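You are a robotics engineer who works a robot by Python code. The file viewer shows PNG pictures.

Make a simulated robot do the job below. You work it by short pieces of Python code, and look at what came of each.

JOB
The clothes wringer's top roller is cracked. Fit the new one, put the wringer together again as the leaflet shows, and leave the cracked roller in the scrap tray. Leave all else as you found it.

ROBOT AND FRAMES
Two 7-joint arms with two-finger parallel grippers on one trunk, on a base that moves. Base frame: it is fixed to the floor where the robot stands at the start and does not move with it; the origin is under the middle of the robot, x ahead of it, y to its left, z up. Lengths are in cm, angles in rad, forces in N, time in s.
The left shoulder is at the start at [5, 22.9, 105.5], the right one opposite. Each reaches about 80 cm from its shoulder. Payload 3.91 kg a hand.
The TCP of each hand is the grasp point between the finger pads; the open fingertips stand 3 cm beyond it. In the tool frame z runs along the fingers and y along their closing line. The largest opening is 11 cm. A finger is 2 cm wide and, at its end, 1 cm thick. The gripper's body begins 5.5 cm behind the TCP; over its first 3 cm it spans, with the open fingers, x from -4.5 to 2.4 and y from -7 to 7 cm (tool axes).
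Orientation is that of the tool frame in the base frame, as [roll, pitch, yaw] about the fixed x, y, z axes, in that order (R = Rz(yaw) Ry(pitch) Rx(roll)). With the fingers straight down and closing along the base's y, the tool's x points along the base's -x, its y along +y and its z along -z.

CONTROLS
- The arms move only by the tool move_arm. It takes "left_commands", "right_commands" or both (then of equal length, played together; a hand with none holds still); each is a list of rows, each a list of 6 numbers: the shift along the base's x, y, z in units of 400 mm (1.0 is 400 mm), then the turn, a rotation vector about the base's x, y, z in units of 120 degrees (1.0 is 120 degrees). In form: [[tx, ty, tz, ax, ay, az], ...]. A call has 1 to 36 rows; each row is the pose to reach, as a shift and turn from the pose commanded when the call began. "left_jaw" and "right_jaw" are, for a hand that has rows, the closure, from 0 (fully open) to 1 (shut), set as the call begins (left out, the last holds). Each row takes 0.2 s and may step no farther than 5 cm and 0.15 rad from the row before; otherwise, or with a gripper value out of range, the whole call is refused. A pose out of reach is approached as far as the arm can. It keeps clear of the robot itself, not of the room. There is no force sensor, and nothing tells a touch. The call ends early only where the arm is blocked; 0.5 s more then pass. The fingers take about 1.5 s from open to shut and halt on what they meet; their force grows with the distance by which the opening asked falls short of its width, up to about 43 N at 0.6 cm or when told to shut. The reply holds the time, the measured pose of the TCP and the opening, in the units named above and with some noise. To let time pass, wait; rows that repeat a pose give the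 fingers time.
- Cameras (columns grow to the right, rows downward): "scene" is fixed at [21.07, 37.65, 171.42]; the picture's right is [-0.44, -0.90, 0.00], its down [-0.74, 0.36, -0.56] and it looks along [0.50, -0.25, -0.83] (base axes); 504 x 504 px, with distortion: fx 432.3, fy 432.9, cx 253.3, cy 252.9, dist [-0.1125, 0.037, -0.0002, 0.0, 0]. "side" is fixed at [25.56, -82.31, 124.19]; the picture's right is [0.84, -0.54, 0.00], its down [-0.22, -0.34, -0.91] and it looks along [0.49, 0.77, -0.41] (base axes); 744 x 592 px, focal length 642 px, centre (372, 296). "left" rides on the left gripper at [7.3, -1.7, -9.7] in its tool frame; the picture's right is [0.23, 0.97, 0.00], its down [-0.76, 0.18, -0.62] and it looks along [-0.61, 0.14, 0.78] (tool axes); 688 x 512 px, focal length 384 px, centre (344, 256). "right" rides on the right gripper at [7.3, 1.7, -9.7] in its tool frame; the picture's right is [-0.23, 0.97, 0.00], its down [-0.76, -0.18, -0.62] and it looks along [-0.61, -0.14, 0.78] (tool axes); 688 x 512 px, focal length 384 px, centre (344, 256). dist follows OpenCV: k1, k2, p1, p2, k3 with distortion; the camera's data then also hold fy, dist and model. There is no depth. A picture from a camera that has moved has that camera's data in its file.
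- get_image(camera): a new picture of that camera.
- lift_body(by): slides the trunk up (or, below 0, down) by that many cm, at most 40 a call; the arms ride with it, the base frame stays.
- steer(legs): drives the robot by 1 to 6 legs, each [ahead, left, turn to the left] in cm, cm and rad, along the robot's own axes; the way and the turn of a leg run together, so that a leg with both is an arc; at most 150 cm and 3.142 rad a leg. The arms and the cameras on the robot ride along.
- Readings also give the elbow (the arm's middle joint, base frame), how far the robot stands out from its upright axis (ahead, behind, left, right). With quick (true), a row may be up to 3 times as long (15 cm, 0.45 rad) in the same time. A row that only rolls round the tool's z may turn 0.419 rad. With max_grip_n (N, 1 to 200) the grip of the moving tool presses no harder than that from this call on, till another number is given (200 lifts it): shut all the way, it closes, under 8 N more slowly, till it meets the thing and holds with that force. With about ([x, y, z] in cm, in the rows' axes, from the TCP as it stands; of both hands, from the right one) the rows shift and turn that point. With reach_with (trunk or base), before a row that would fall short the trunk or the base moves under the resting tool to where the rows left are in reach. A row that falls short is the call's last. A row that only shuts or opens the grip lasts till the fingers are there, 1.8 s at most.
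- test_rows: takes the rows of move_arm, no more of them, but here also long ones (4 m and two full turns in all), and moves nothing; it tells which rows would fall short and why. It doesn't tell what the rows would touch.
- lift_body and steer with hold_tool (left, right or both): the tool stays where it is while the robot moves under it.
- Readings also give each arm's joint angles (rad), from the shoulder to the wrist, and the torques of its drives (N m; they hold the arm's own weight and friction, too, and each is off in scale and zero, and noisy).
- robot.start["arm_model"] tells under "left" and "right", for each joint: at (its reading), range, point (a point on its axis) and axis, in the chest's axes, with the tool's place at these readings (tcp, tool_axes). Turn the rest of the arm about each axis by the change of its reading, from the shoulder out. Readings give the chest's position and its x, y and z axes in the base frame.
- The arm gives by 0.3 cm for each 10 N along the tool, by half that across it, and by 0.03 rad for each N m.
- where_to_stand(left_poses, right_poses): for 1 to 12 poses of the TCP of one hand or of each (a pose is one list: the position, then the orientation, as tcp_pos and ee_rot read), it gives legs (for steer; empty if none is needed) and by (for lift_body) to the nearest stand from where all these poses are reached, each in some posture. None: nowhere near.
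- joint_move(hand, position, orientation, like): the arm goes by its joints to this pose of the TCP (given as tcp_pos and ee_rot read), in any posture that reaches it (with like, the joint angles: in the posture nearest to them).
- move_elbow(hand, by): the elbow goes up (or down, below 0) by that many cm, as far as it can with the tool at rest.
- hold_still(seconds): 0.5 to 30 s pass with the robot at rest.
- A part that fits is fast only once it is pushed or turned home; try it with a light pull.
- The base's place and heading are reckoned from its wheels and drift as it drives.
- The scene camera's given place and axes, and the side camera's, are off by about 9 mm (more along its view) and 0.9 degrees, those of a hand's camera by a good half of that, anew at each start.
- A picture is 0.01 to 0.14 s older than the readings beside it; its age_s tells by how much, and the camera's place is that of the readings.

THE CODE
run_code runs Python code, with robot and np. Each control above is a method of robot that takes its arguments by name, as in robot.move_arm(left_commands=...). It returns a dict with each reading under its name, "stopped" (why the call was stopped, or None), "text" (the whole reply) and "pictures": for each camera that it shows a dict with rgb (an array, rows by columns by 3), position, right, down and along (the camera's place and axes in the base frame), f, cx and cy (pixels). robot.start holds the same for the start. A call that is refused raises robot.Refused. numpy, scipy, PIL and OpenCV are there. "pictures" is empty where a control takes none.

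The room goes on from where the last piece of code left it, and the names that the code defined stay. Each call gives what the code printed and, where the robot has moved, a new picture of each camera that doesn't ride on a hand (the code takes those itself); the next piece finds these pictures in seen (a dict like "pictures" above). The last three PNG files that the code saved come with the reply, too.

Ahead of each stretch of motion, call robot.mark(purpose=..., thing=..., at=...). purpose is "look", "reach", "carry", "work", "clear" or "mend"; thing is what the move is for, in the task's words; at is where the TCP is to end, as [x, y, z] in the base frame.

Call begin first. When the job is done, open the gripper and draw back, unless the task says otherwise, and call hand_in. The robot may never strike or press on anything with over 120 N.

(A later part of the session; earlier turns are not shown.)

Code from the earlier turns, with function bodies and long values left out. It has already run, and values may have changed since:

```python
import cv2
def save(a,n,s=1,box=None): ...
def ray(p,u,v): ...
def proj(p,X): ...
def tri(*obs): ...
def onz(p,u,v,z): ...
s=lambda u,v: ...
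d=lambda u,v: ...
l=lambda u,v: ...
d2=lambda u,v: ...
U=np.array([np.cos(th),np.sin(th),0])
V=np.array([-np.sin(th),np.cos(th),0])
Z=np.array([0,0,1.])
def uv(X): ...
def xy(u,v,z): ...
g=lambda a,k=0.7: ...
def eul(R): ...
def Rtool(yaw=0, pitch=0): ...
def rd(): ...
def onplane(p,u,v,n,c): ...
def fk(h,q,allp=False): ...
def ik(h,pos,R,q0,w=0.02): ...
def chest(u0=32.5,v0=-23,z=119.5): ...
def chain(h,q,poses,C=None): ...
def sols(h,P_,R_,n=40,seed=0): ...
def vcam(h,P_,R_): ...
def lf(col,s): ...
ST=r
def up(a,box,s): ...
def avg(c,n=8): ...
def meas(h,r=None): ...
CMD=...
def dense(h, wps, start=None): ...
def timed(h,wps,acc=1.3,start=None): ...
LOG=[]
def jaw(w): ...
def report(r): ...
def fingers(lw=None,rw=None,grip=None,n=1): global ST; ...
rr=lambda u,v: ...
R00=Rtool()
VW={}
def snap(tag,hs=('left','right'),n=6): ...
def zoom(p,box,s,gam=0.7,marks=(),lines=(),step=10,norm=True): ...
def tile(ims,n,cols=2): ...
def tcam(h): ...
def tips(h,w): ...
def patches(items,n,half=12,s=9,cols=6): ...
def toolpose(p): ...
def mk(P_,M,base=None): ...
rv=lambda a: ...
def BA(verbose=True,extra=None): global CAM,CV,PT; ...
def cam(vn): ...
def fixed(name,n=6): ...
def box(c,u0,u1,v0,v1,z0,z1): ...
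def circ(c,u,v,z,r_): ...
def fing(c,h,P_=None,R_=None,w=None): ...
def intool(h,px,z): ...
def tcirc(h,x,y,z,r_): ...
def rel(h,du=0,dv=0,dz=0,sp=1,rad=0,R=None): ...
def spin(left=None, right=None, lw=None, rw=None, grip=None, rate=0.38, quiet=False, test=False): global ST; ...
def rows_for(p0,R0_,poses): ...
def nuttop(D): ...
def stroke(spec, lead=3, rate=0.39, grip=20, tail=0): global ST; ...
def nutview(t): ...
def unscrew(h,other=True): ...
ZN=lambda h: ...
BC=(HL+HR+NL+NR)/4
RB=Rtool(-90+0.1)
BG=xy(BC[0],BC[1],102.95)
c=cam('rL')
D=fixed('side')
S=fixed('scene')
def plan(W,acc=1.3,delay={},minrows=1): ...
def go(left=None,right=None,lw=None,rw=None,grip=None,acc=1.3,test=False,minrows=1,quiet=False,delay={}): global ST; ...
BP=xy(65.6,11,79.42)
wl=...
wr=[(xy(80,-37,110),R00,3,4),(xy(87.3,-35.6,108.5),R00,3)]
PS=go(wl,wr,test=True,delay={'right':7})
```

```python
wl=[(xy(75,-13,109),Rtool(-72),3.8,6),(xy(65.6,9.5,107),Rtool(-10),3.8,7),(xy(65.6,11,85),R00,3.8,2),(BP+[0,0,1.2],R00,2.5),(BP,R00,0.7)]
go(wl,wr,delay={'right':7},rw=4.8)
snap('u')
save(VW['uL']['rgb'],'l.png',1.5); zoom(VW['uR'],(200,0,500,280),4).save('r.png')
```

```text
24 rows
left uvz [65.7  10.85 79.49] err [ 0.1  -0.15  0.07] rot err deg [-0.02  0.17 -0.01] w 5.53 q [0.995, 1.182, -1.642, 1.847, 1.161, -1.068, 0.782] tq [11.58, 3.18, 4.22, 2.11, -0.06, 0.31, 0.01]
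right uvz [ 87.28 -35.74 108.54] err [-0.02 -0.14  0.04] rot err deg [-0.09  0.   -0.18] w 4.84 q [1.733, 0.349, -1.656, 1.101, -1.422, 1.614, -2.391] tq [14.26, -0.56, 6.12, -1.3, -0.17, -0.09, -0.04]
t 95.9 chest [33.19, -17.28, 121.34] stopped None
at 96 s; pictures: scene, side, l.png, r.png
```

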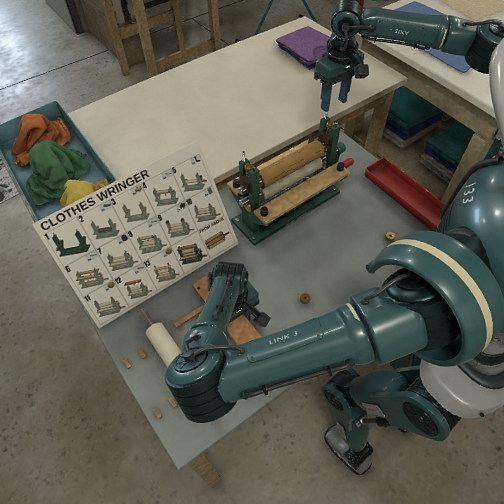

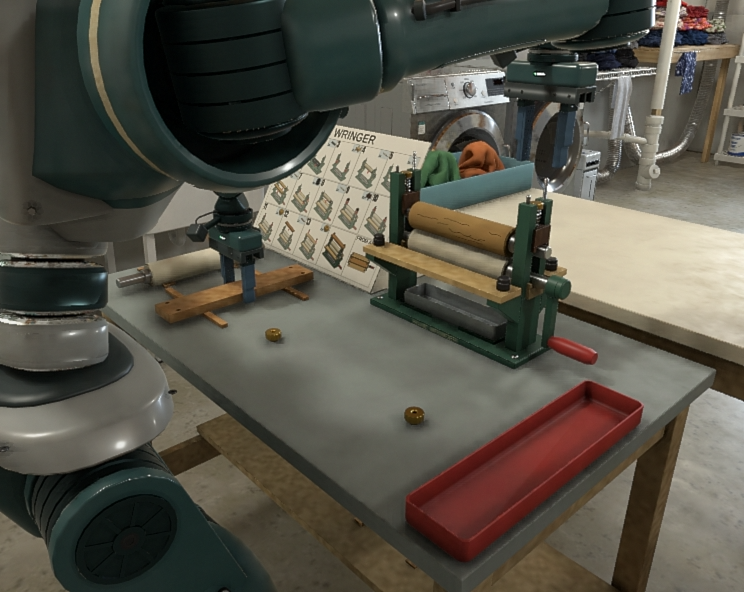

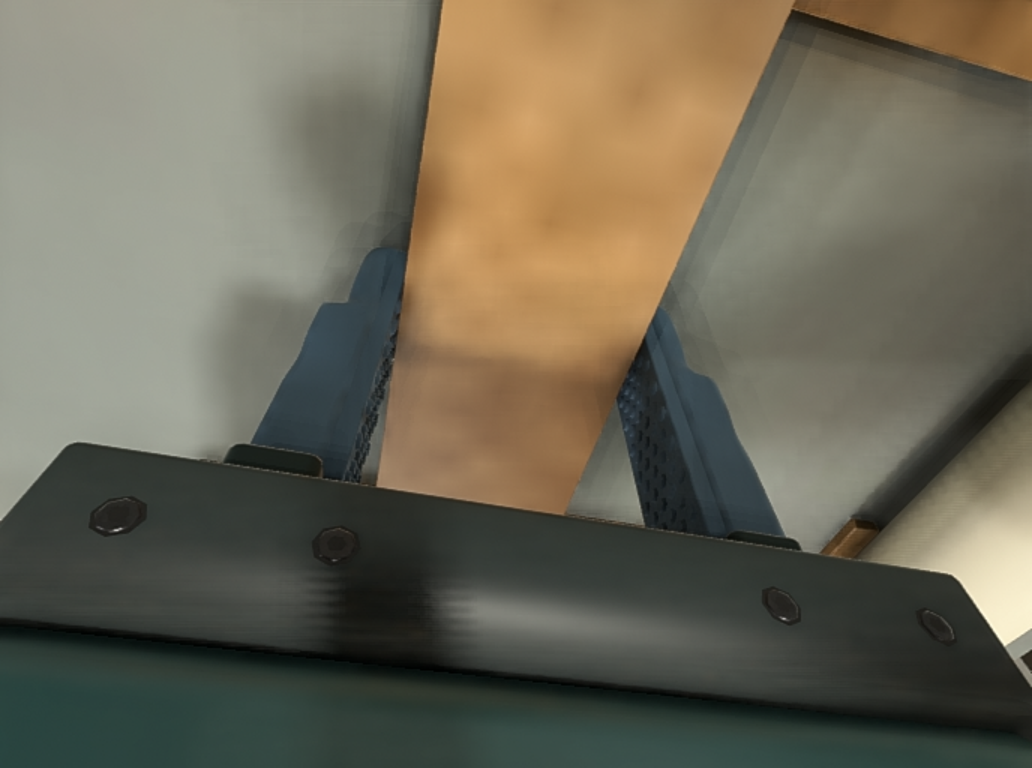

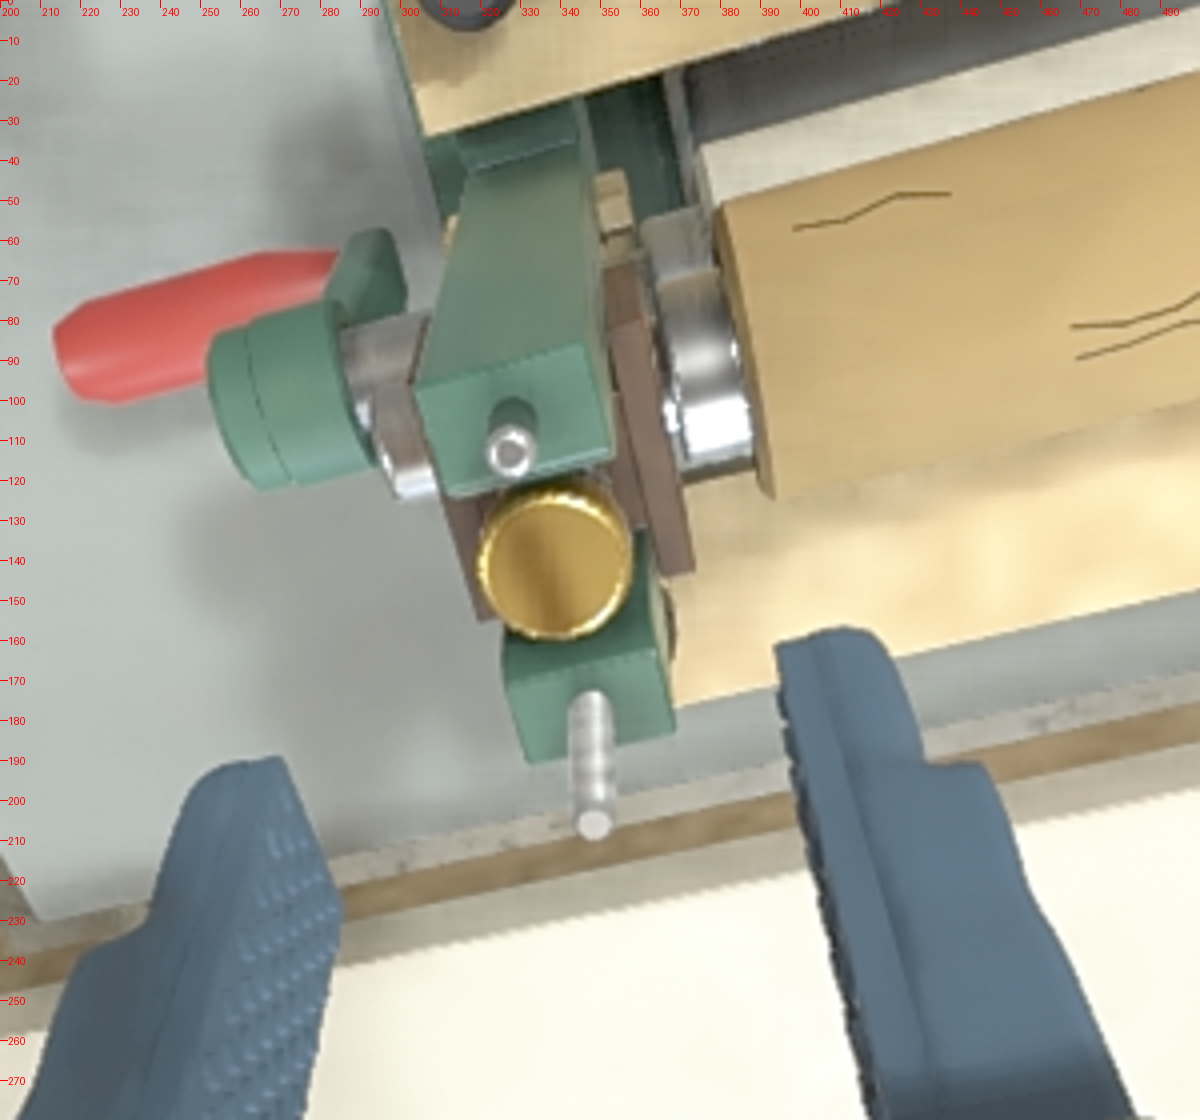

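```python
robot.mark(purpose="clear",thing="top bar",at=BP.tolist())
fingers(lw=7.2)
snap('v',('left',))
BARP=dict(cmd=CMD['left'],meas=meas('left'))
wl=[(xy(65.6,11,88),R00,3,3),(xy(76,-3,108.5),R00,4.2,7),(xy(87.3,-9.67,108.5),R00,4)]
robot.mark(purpose="reach",thing="left bearing block with its spring and cap",at=xy(87.3,-9.67,108.5).tolist())
go(wl)
snap('w')
def shift(a,b,bx):
    A=cv2.cvtColor(a['rgb'],cv2.COLOR_RGB2GRAY).astype(np.float32)[bx[1]:bx[3],bx[0]:bx[2]];B=cv2.cvtColor(b['rgb'],cv2.COLOR_RGB2GRAY).astype(np.float32)[bx[1]:bx[3],bx[0]:bx[2]]
    return cv2.phaseCorrelate(A,B)
tile([zoom(VW[t],(250,0,550,340),2) for t in ('sL','uL','vL')],'r.png',3)
zoom(VW['wL'],(200,0,500,280),4).save('l.png')
D=fixed('side',12);DW=D;SW=fixed('scene',12)
tile([zoom(D,(385,145,445,255),9),zoom(D,(505,170,565,280),9)],'d.png')
```

```text
left uvz [65.6  10.8  79.34] err [-0.   -0.2  -0.08] rot err deg [-0.09  0.23 -0.07] w 7.25 q [0.993, 1.18, -1.642, 1.845, 1.159, -1.066, 0.782] tq [11.37, 2.8, 4.2, 1.4, -0.03, -0.04, 0.04]
right uvz [ 87.29 -35.72 108.51] err [-0.01 -0.12  0.01] rot err deg [-0.09  0.   -0.18] w 4.84 q [1.733, 0.349, -1.656, 1.101, -1.424, 1.614, -2.389] tq [14.91, 0.03, 6.09, -1.52, -0.07, -0.04, 0.09]
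t 96.4 chest [33.22, -17.27, 121.33] stopped None
15 rows
left uvz [ 87.21  -9.64 108.52] err [-0.09  0.03  0.02] rot err deg [-0.02  0.23 -0.07] w 7.25 q [1.59, 0.365, -1.396, 1.121, 1.51, -1.745, 0.752] tq [22.34, 0.26, 4.79, 0.41, -0.04, 0.12, 0.02]
right uvz [ 87.28 -35.72 108.54] err [-0.02 -0.12  0.04] rot err deg [-0.09 -0.11 -0.18] w 4.84 q [1.735, 0.349, -1.672, 1.105, -1.415, 1.602, -2.389] tq [14.6, -0.18, 6.28, -1.73, -0.09, -0.05, -0.02]
t 99.8 chest [33.27, -17.27, 121.52] stopped None
at 100 s; pictures: scene, side, r.png, l.png, d.png
```

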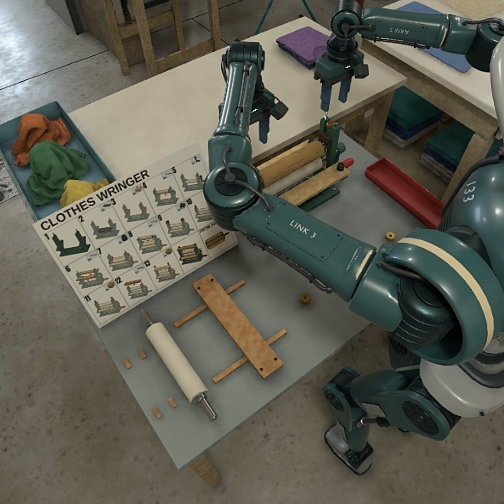

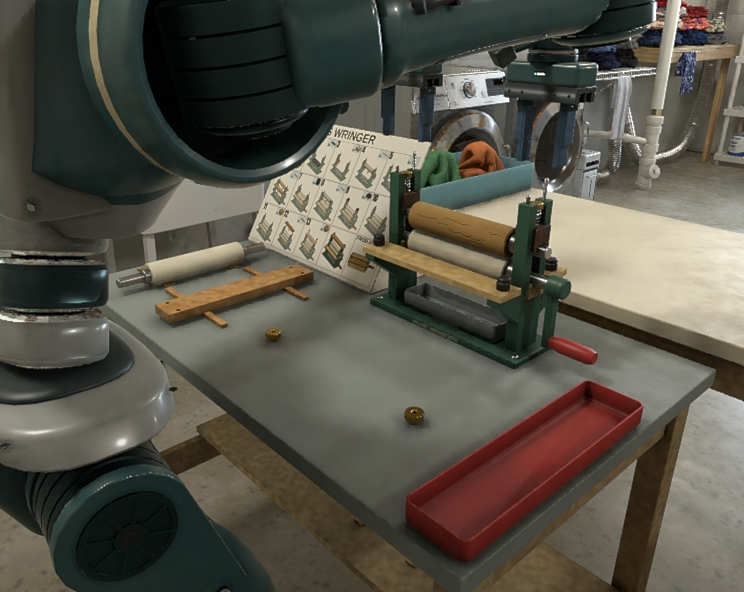

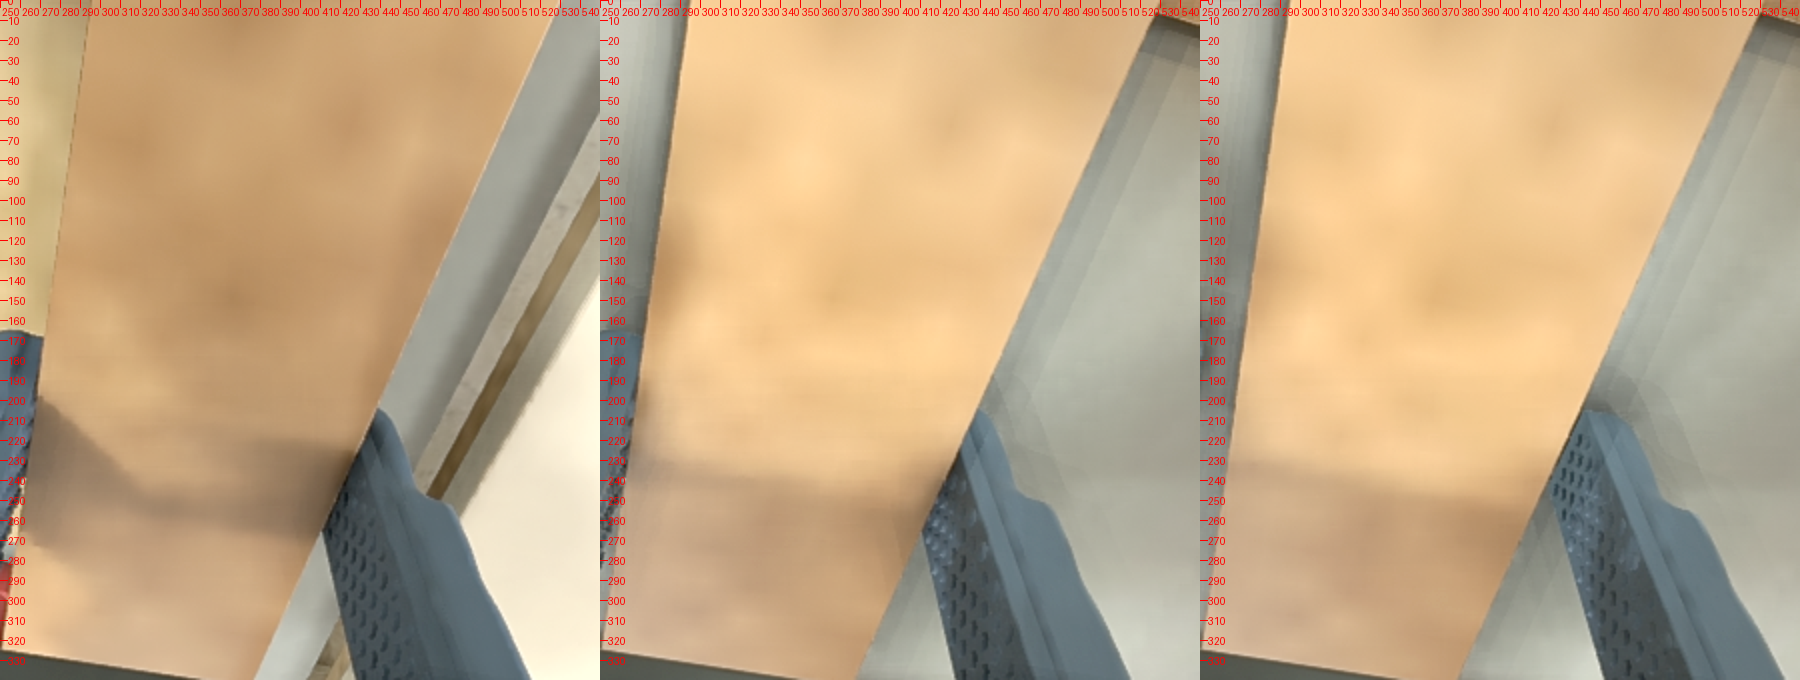

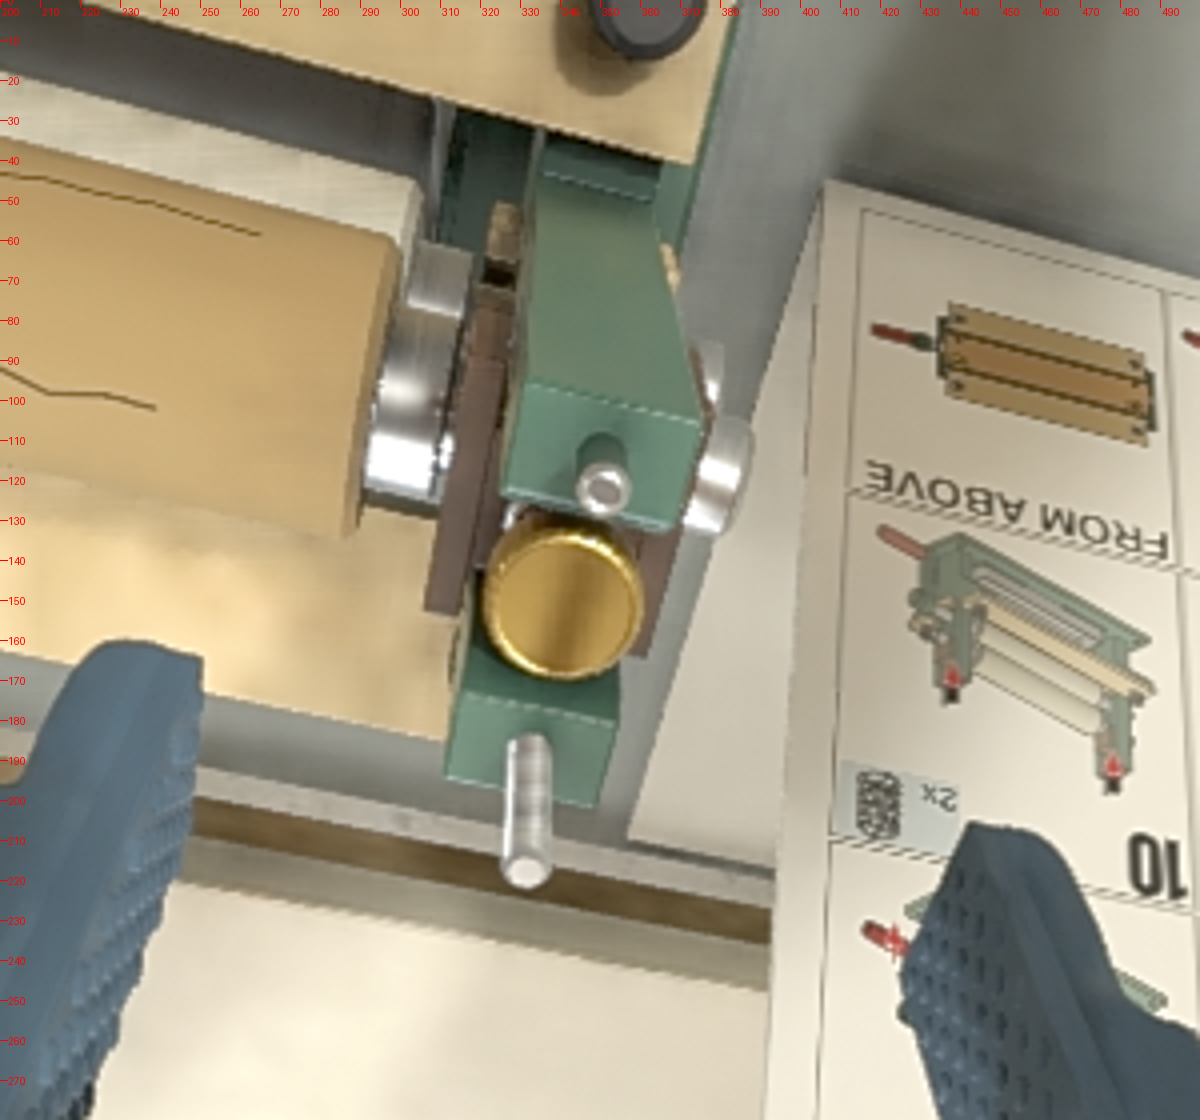

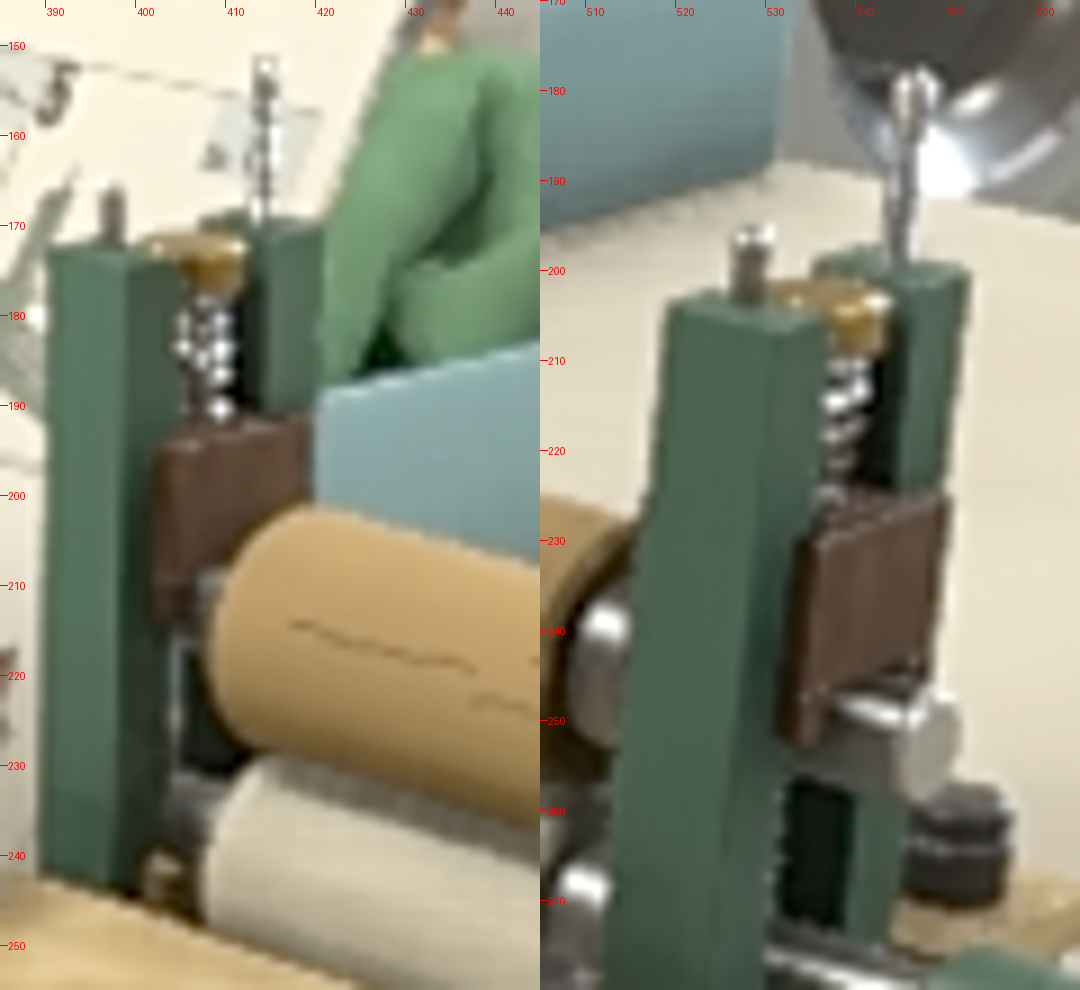

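```python
def onv(c,px,v): return uv(onplane(c,*px,V,v))
def onu(c,px,u): return uv(onplane(c,*px,U,u))
def onZ(c,px,z): return uv(onplane(c,*px,Z,z))
cR=cam('uR');cL=cam('wL')
R4=lambda x,y:(200+x/4,y/4)
print('R post top',[onZ(cR,R4(*p),100) for p in [(415,384),(582,343),(613,457),(449,497),(504,680),(652,645),(676,731),(528,764)]])
print('L post top',[onZ(cL,R4(*p),100) for p in [(528,381),(700,419),(669,533),(501,497),(466,691),(618,719),(596,807),(444,775)]])
print('R stud',onZ(cR,R4(594,823),103.05),'L stud',onZ(cL,R4(525,871),103.05))
DRx=lambda x,y:(505+(x-540)/9,170+y/9); DLx=lambda x,y:(385+x/9,145+y/9)
T2=lambda *o:(lambda X,e:(uv(X),e))(*tri(*o))
print('capR',T2((cR,*R4(555,563)),(DW,*DRx(832,293))),'capL',T2((cL,*R4(562,602)),(DW,*DLx(195,243))))
print('R outer flange rear top',T2((cR,*R4(478,621)),(DW,*DRx(950,493))))
print('L inner flange rear top',T2((cL,*R4(424,609)),(DW,*DLx(306,422))),'front',T2((cL,*R4(468,357)),(DW,*DLx(170,452))))
c2=CV['2L']; L2x=lambda x,y:(688-(490+x/3.6),512-(200+y/3.6))
print('L outer flange rear top',T2((cL,*R4(645,657)),(c2,*L2x(535,210))))
vo=-9.67+1.72
print('L outer flange pts',[onv(c2,L2x(*p),vo) for p in [(535,210),(612,335),(515,462),(497,440),(520,400),(452,298)]])
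print('axle end',[onv(c2,L2x(*p),-6.6) for p in [(392,385),(293,533)]])
```

```text
R post top [array([ 84.68, -36.68, 100.  ]), array([ 84.71, -34.62, 100.  ]), array([ 86.1 , -34.56, 100.  ]), array([ 86.09, -36.68, 100.  ]), array([ 88.67, -36.68, 100.  ]), array([ 88.66, -34.62, 100.  ]), array([ 89.99, -34.56, 100.  ]), array([ 89.99, -36.7 , 100.  ])]
L post top [array([ 84.66, -10.76, 100.  ]), array([ 84.61,  -8.71, 100.  ]), array([ 86. ,  -8.7, 100. ]), array([ 86.04, -10.79, 100.  ]), array([ 88.63, -10.72, 100.  ]), array([ 88.57,  -8.69, 100.  ]), array([ 89.93,  -8.65, 100.  ]), array([ 89.92, -10.78, 100.  ])]
R stud [ 89.34 -35.63 103.05] L stud [ 89.26  -9.74 103.05]
capR (array([ 87.39, -35.7 ,  99.81]), [0.11, 0.11]) capL (array([87.26, -9.8 , 99.86]), [0.05, 0.05])
R outer flange rear top (array([ 89.16, -37.32,  96.59]), [0.05, 0.05])
L inner flange rear top (array([ 89.07, -11.35,  96.49]), [0.13, 0.13]) front (array([ 85.39, -11.38,  96.52]), [0.13, 0.13])
L outer flange rear top (array([88.99, -8.14, 96.35]), [0.26, 0.26])
L outer flange pts [array([88.39, -7.95, 96.54]), array([85.44, -7.95, 96.33]), array([85.36, -7.95, 93.24]), array([85.96, -7.95, 93.13]), array([86.1 , -7.95, 94.05]), array([88.86, -7.95, 93.94])]
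axle end [array([87.16, -6.6 , 93.07]), array([87.13, -6.6 , 88.6 ])]
at 100 s; pictures: none, as the robot has not moved
```

```python
PC={'left':np.array([87.28,-9.73]),'right':np.array([87.35,-35.63])}
def vcirc(c,u,v,z,r_): return [[proj(c,xy(u+r_*np.cos(a),v,z+r_*np.sin(a))) for a in np.linspace(0,2*np.pi,33)]]
def model(c,h,roller=True):
    u,v=PC[h]; sg=1 if h=='right' else -1; L=[]
    for s_ in (-1,1):
        L+=box(c,u-1.9,u+1.9,v+s_*1.2,v+s_*1.68,94.0,96.5)
        L+=box(c,u+s_*1.3,u+s_*2.7,v-1.05,v+1.05,100,100)
    L+=circ(c,u,v,99.85,1.05)
    if roller: L+=vcirc(c,u,v+sg*3.0,93.05,2.25)+vcirc(c,u,v+sg*1.85,93.05,1.4)+vcirc(c,u,v-sg*3.1,93.05,0.9)
    return L
tile([zoom(cL,(270,40,400,230),5,lines=model(cL,'left')),zoom(cR,(280,40,410,230),5,lines=model(cR,'right'))],'l.png')
tile([zoom(DW,(385,145,445,255),9,lines=model(DW,'left')),zoom(DW,(500,170,560,280),9,lines=model(DW,'right'))],'d.png')
tile([zoom(c2,(0,130,110,290),6,lines=model(c2,'left')),zoom(c2,(0,130,110,290),6,gam=0.55)],'r.png')
```

```text
at 100 s; pictures: l.png, d.png, r.png
```

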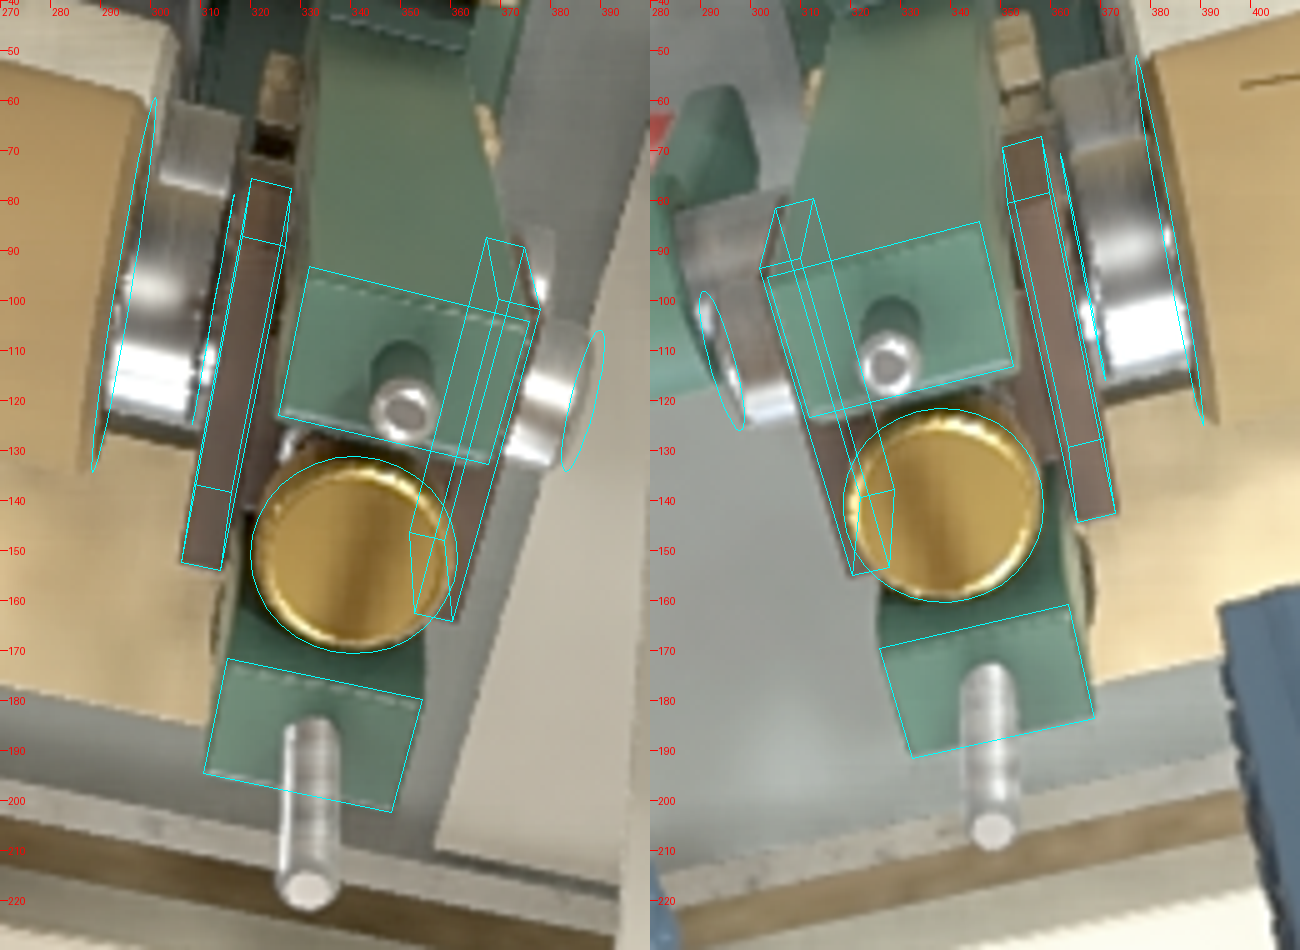

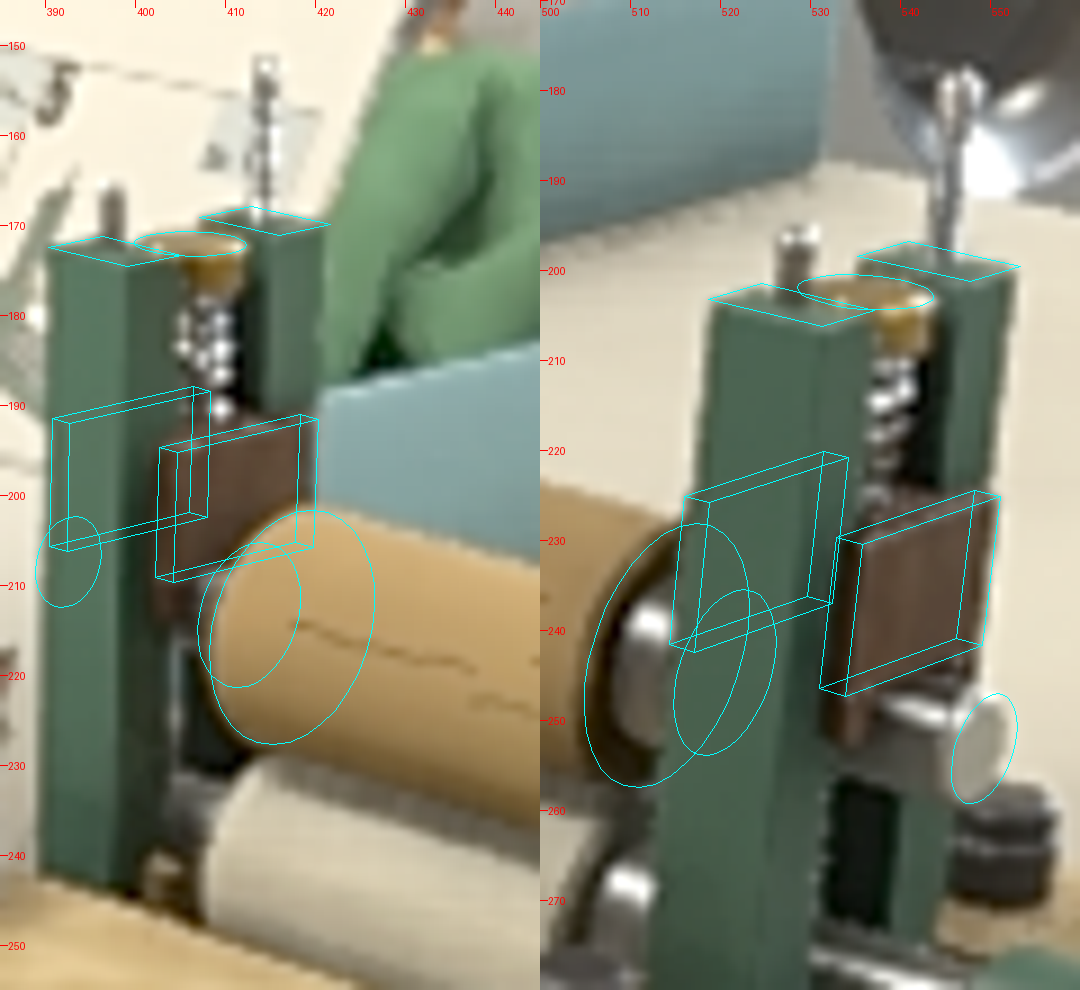

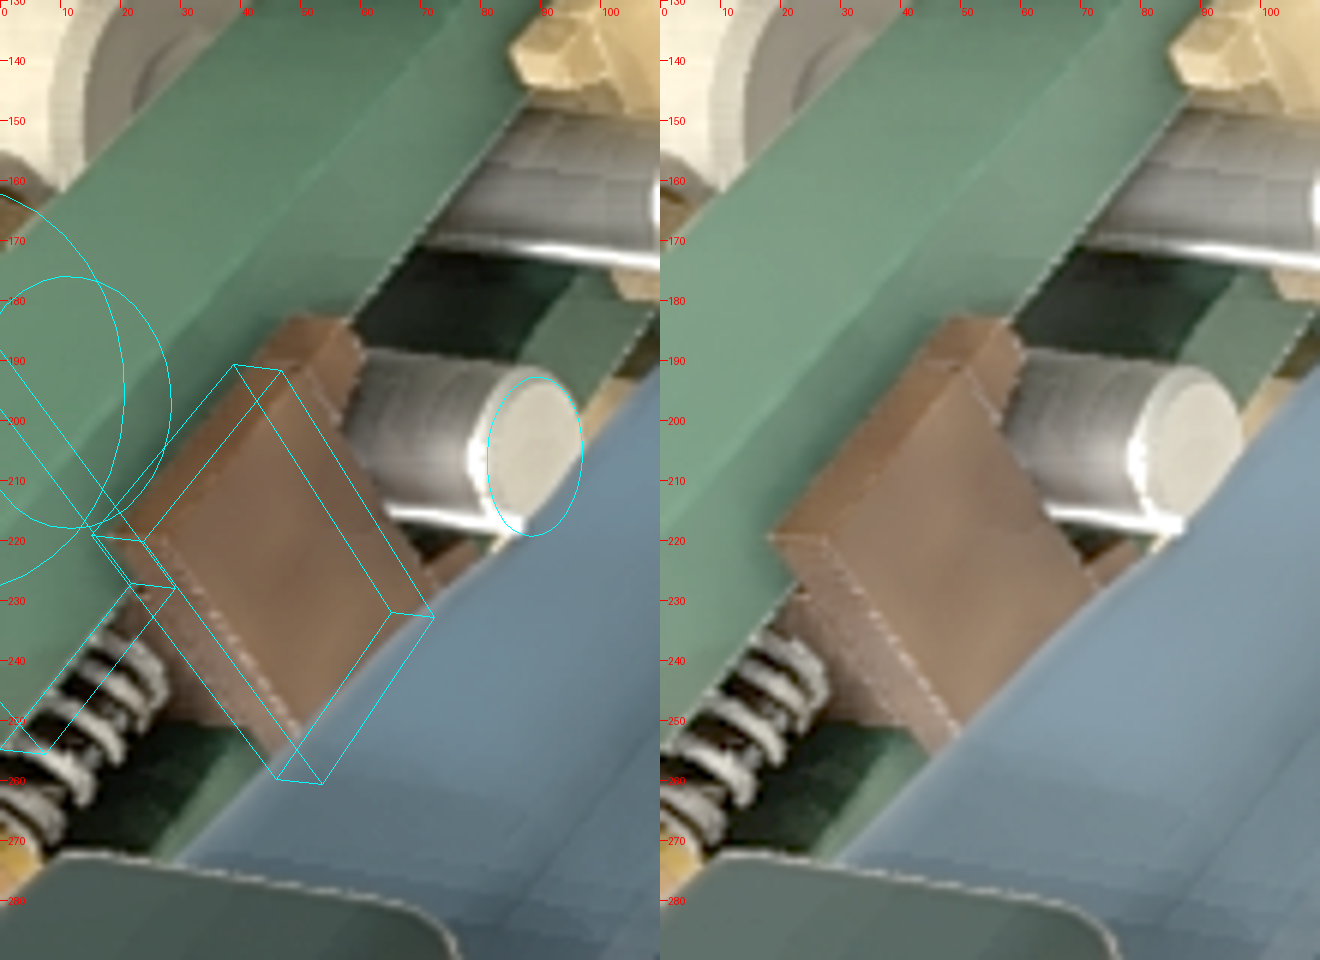

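```python
def zr(p,bx,s,gam=0.6):
    im=zoom(p,bx,s,gam=gam,step=1000); return im.rotate(180)
tile([zr(VW['aL'],(505,170,555,215),11,0.45),zr(VW['wL'],(480,190,560,262),7,0.45),zr(VW['wL'],(400,180,450,225),11),zr(VW['2L'],(540,185,580,221),14)],'r.png')
save(VW['wL']['rgb'][::-1,::-1].copy(),'l.png',1.6)
```

```text
at 100 s; pictures: r.png, l.png
```

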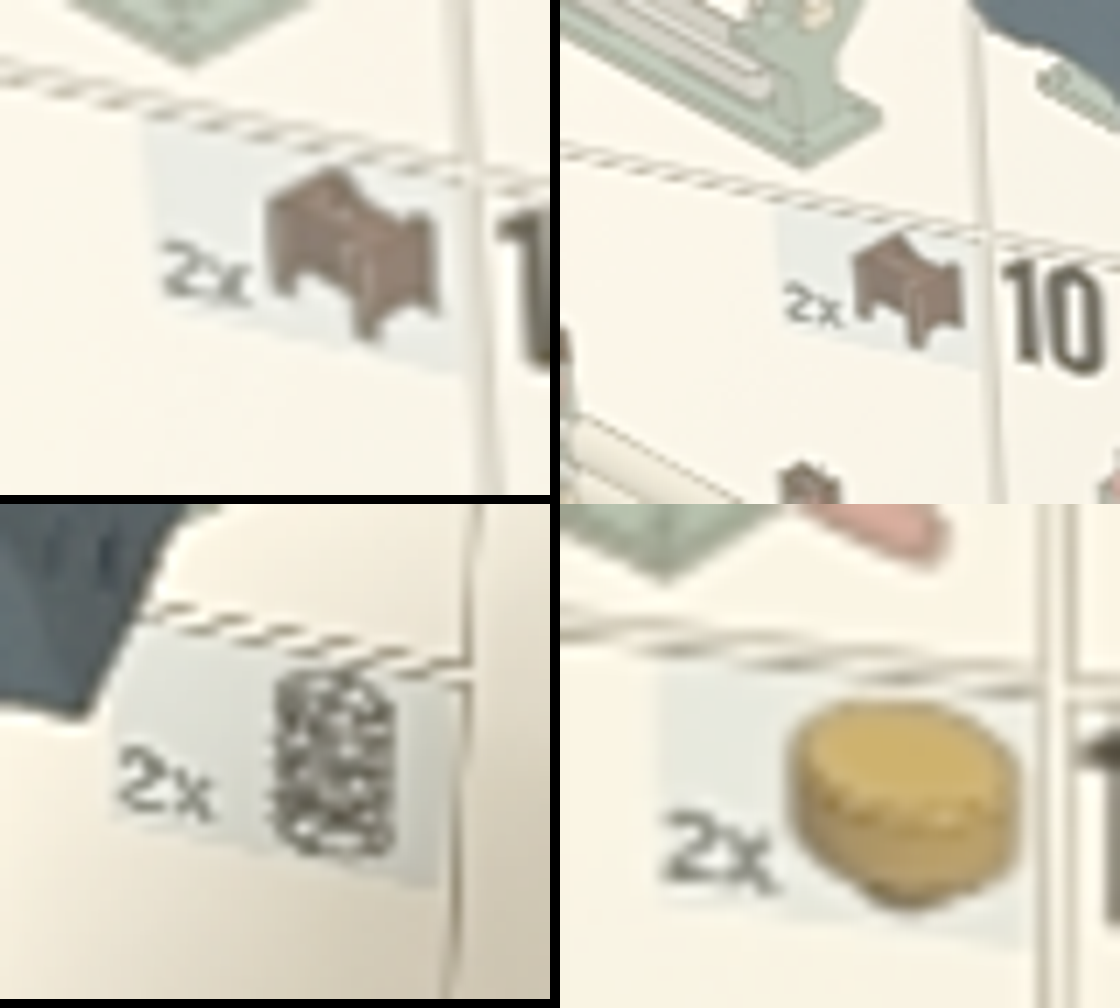

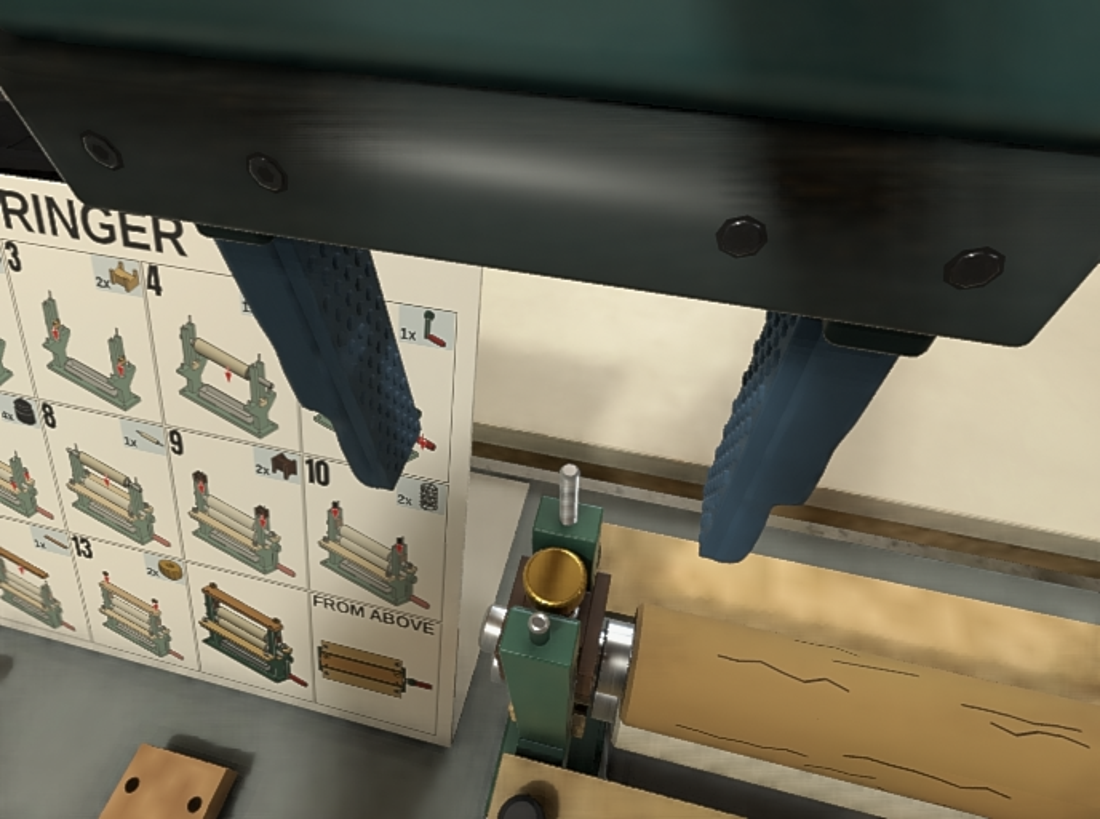

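```python
SG={h:xy(PC[h][0],PC[h][1],98.6) for h in PC}
robot.mark(purpose="reach",thing="bearing blocks with their springs and caps",at=SG['left'].tolist())
go([(SG['left']+[0,0,5],R00,2,1),(SG['left'],R00,1.6)],[(SG['right']+xy(0,0.06,5),R00,2,1),(SG['right']+xy(0,0.06,0),R00,1.6)],lw=4.3,rw=4.3)
snap('x')
def tbox(h,x0,x1,y0,y1,z): 
    c=tcam(h); return [[proj(c,[x,y,z]) for x,y in ((x0,y0),(x1,y0),(x1,y1),(x0,y1),(x0,y0))]]
def blk(h,z=2.1): return tbox(h,-1.85,1.85,1.2,1.7,z)+tbox(h,-1.85,1.85,-1.7,-1.2,z)+tcirc(h,0,0,z-3.35,1.0)
tile([zoom(VW['x'+h[0].upper()],(250,130,430,350),3.8,lines=blk(h)) for h in ('left','right')],'l.png')
D=fixed('side');tile([zoom(D,(380,135,450,235),8),zoom(D,(500,165,570,265),8)],'d.png')
```

```text
7 rows
left uvz [87.36 -9.86 98.61] err [ 0.08 -0.13  0.01] rot err deg [-0.09  0.   -0.24] w 4.24 q [1.419, 0.37, -1.429, 1.127, 1.408, -1.587, 0.745] tq [23.05, 0.28, 4.87, 1.01, 0.0, 0.0, 0.03]
right uvz [ 87.24 -35.55  98.61] err [-0.11  0.02  0.01] rot err deg [-0.21  0.06 -0.18] w 4.34 q [1.578, 0.347, -1.723, 1.115, -1.501, 1.442, -2.377] tq [14.69, -0.16, 5.83, -1.6, -0.09, -0.01, 0.04]
t 101.7 chest [33.29, -17.27, 121.51] stopped None
at 102 s; pictures: scene, side, l.png, d.png
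```

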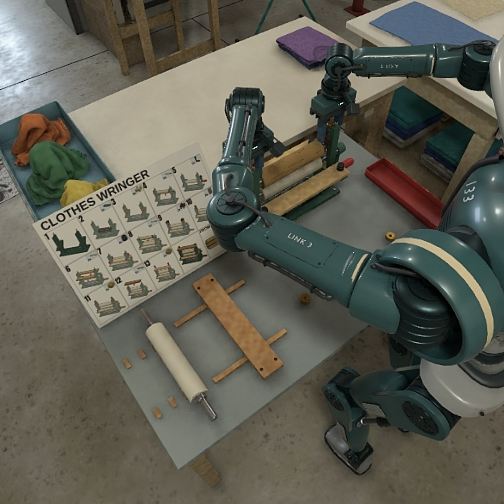

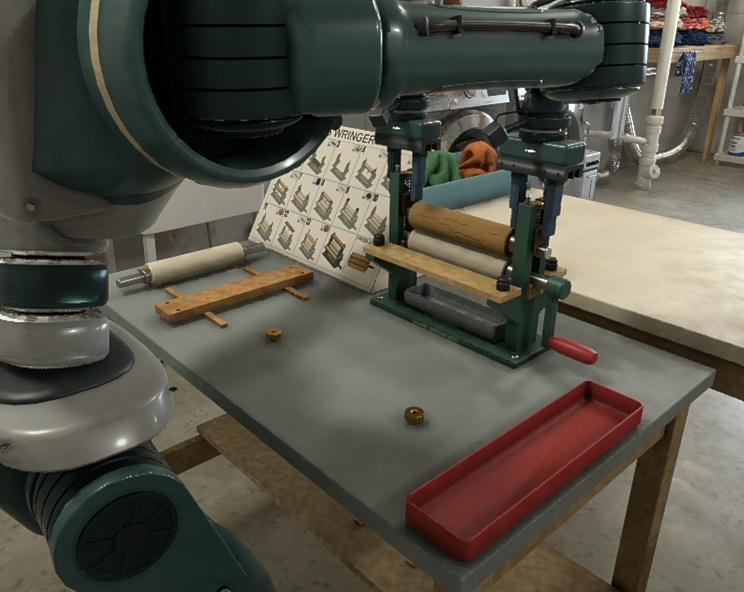

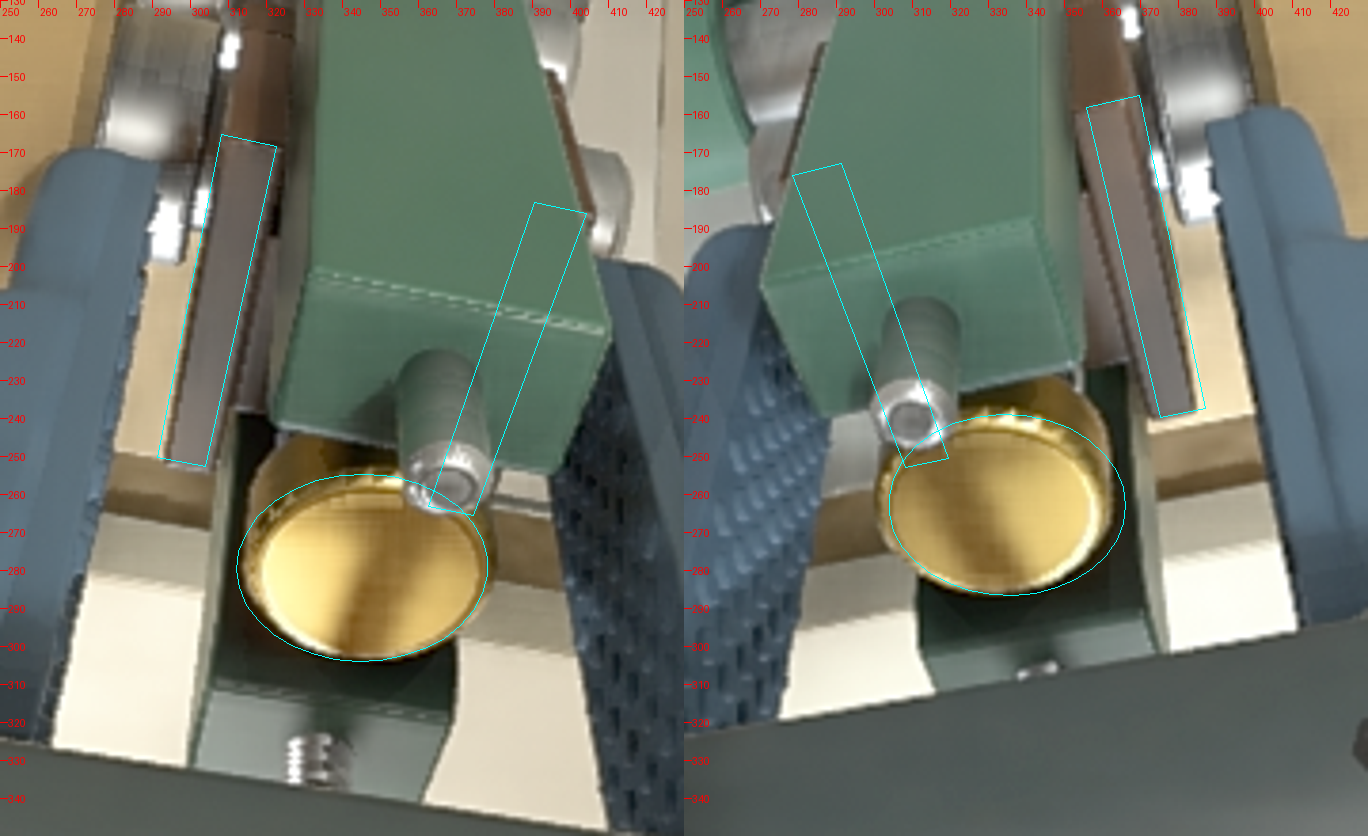

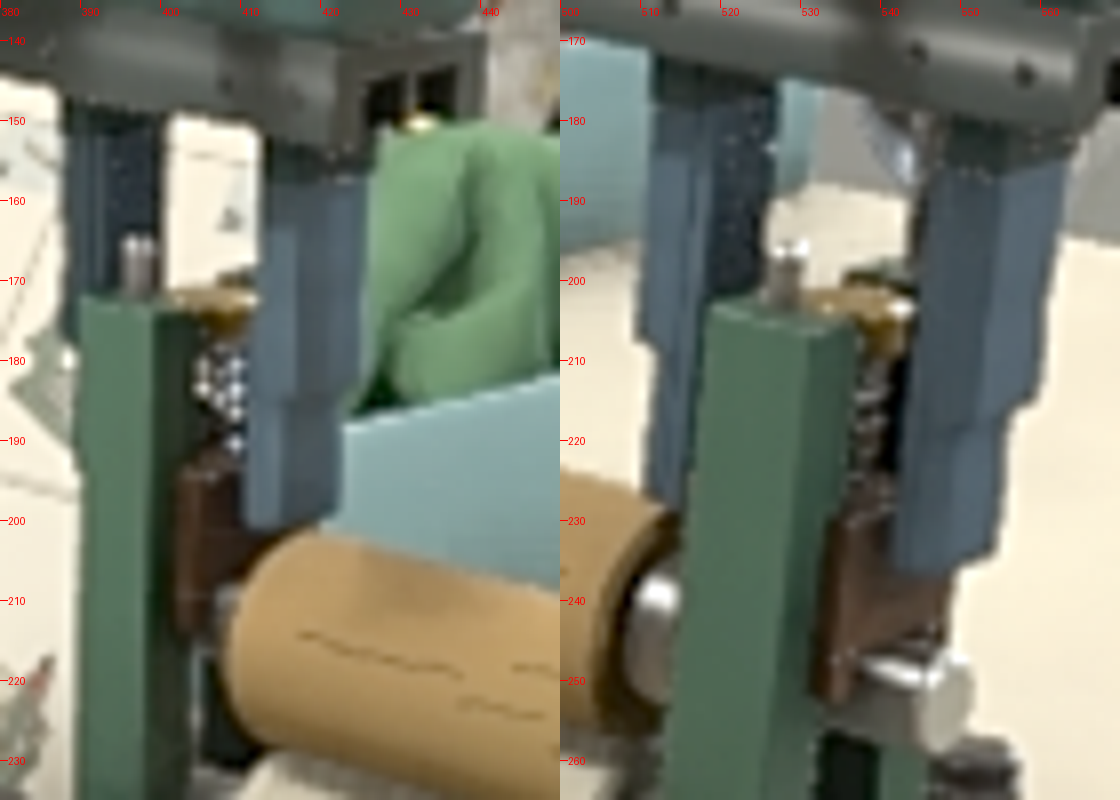

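```python
robot.mark(purpose="carry",thing="bearing blocks with their springs and caps",at=xy(70,-12,81.5).tolist())
go([rel('left',dv=0.03)],[rel('right',dv=-0.06)],lw=0,rw=0,grip=12,minrows=4)
snap('y'); SGRIP={h:CMD[h] for h in CMD}
go([rel('left',dz=9.2,sp=1.2)],[rel('right',dz=9.2,sp=1.2)],acc=0.6)
snap('z'); SHOV={h:CMD[h] for h in CMD}
tile([zoom(VW[t+h[0].upper()],(250,90,430,330),3,lines=blk(h)) for t in 'yz' for h in ('left','right')],'l.png')
D=fixed('side');DZ=D;tile([zoom(D,(380,95,450,225),7),zoom(D,(505,120,575,250),7)],'d.png')
```

```text
4 rows
left uvz [87.24 -9.66 98.67] err [-0.04  0.04  0.07] rot err deg [-0.09  0.   -0.24] w 3.43 q [1.421, 0.37, -1.428, 1.127, 1.408, -1.588, 0.744] tq [23.29, 0.24, 4.93, 0.59, 0.01, 0.08, 0.01]
right uvz [ 87.25 -35.6   98.57] err [-0.1   0.03 -0.03] rot err deg [-0.26  0.17 -0.18] w 3.43 q [1.576, 0.346, -1.723, 1.108, -1.499, 1.443, -2.382] tq [14.24, 0.67, 5.44, -2.08, -0.52, -0.33, -0.02]
t 103.8 chest [33.24, -17.25, 121.52] stopped None
10 rows
left uvz [ 87.34  -9.74 107.81] err [ 0.06 -0.04  0.01] rot err deg [-0.09  0.   -0.24] w 3.43 q [1.566, 0.365, -1.375, 1.126, 1.484, -1.742, 0.752] tq [23.38, -0.15, 4.88, 0.26, -0.01, 0.09, -0.02]
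right uvz [ 87.38 -35.7  107.66] err [ 0.03 -0.07 -0.14] rot err deg [-0.38  0.12 -0.18] w 3.43 q [1.714, 0.349, -1.66, 1.108, -1.436, 1.599, -2.386] tq [14.98, 0.3, 6.38, -1.32, -0.11, -0.05, 0.12]
t 106.6 chest [33.26, -17.26, 121.77] stopped None
at 107 s; pictures: scene, side, l.png, d.png
```

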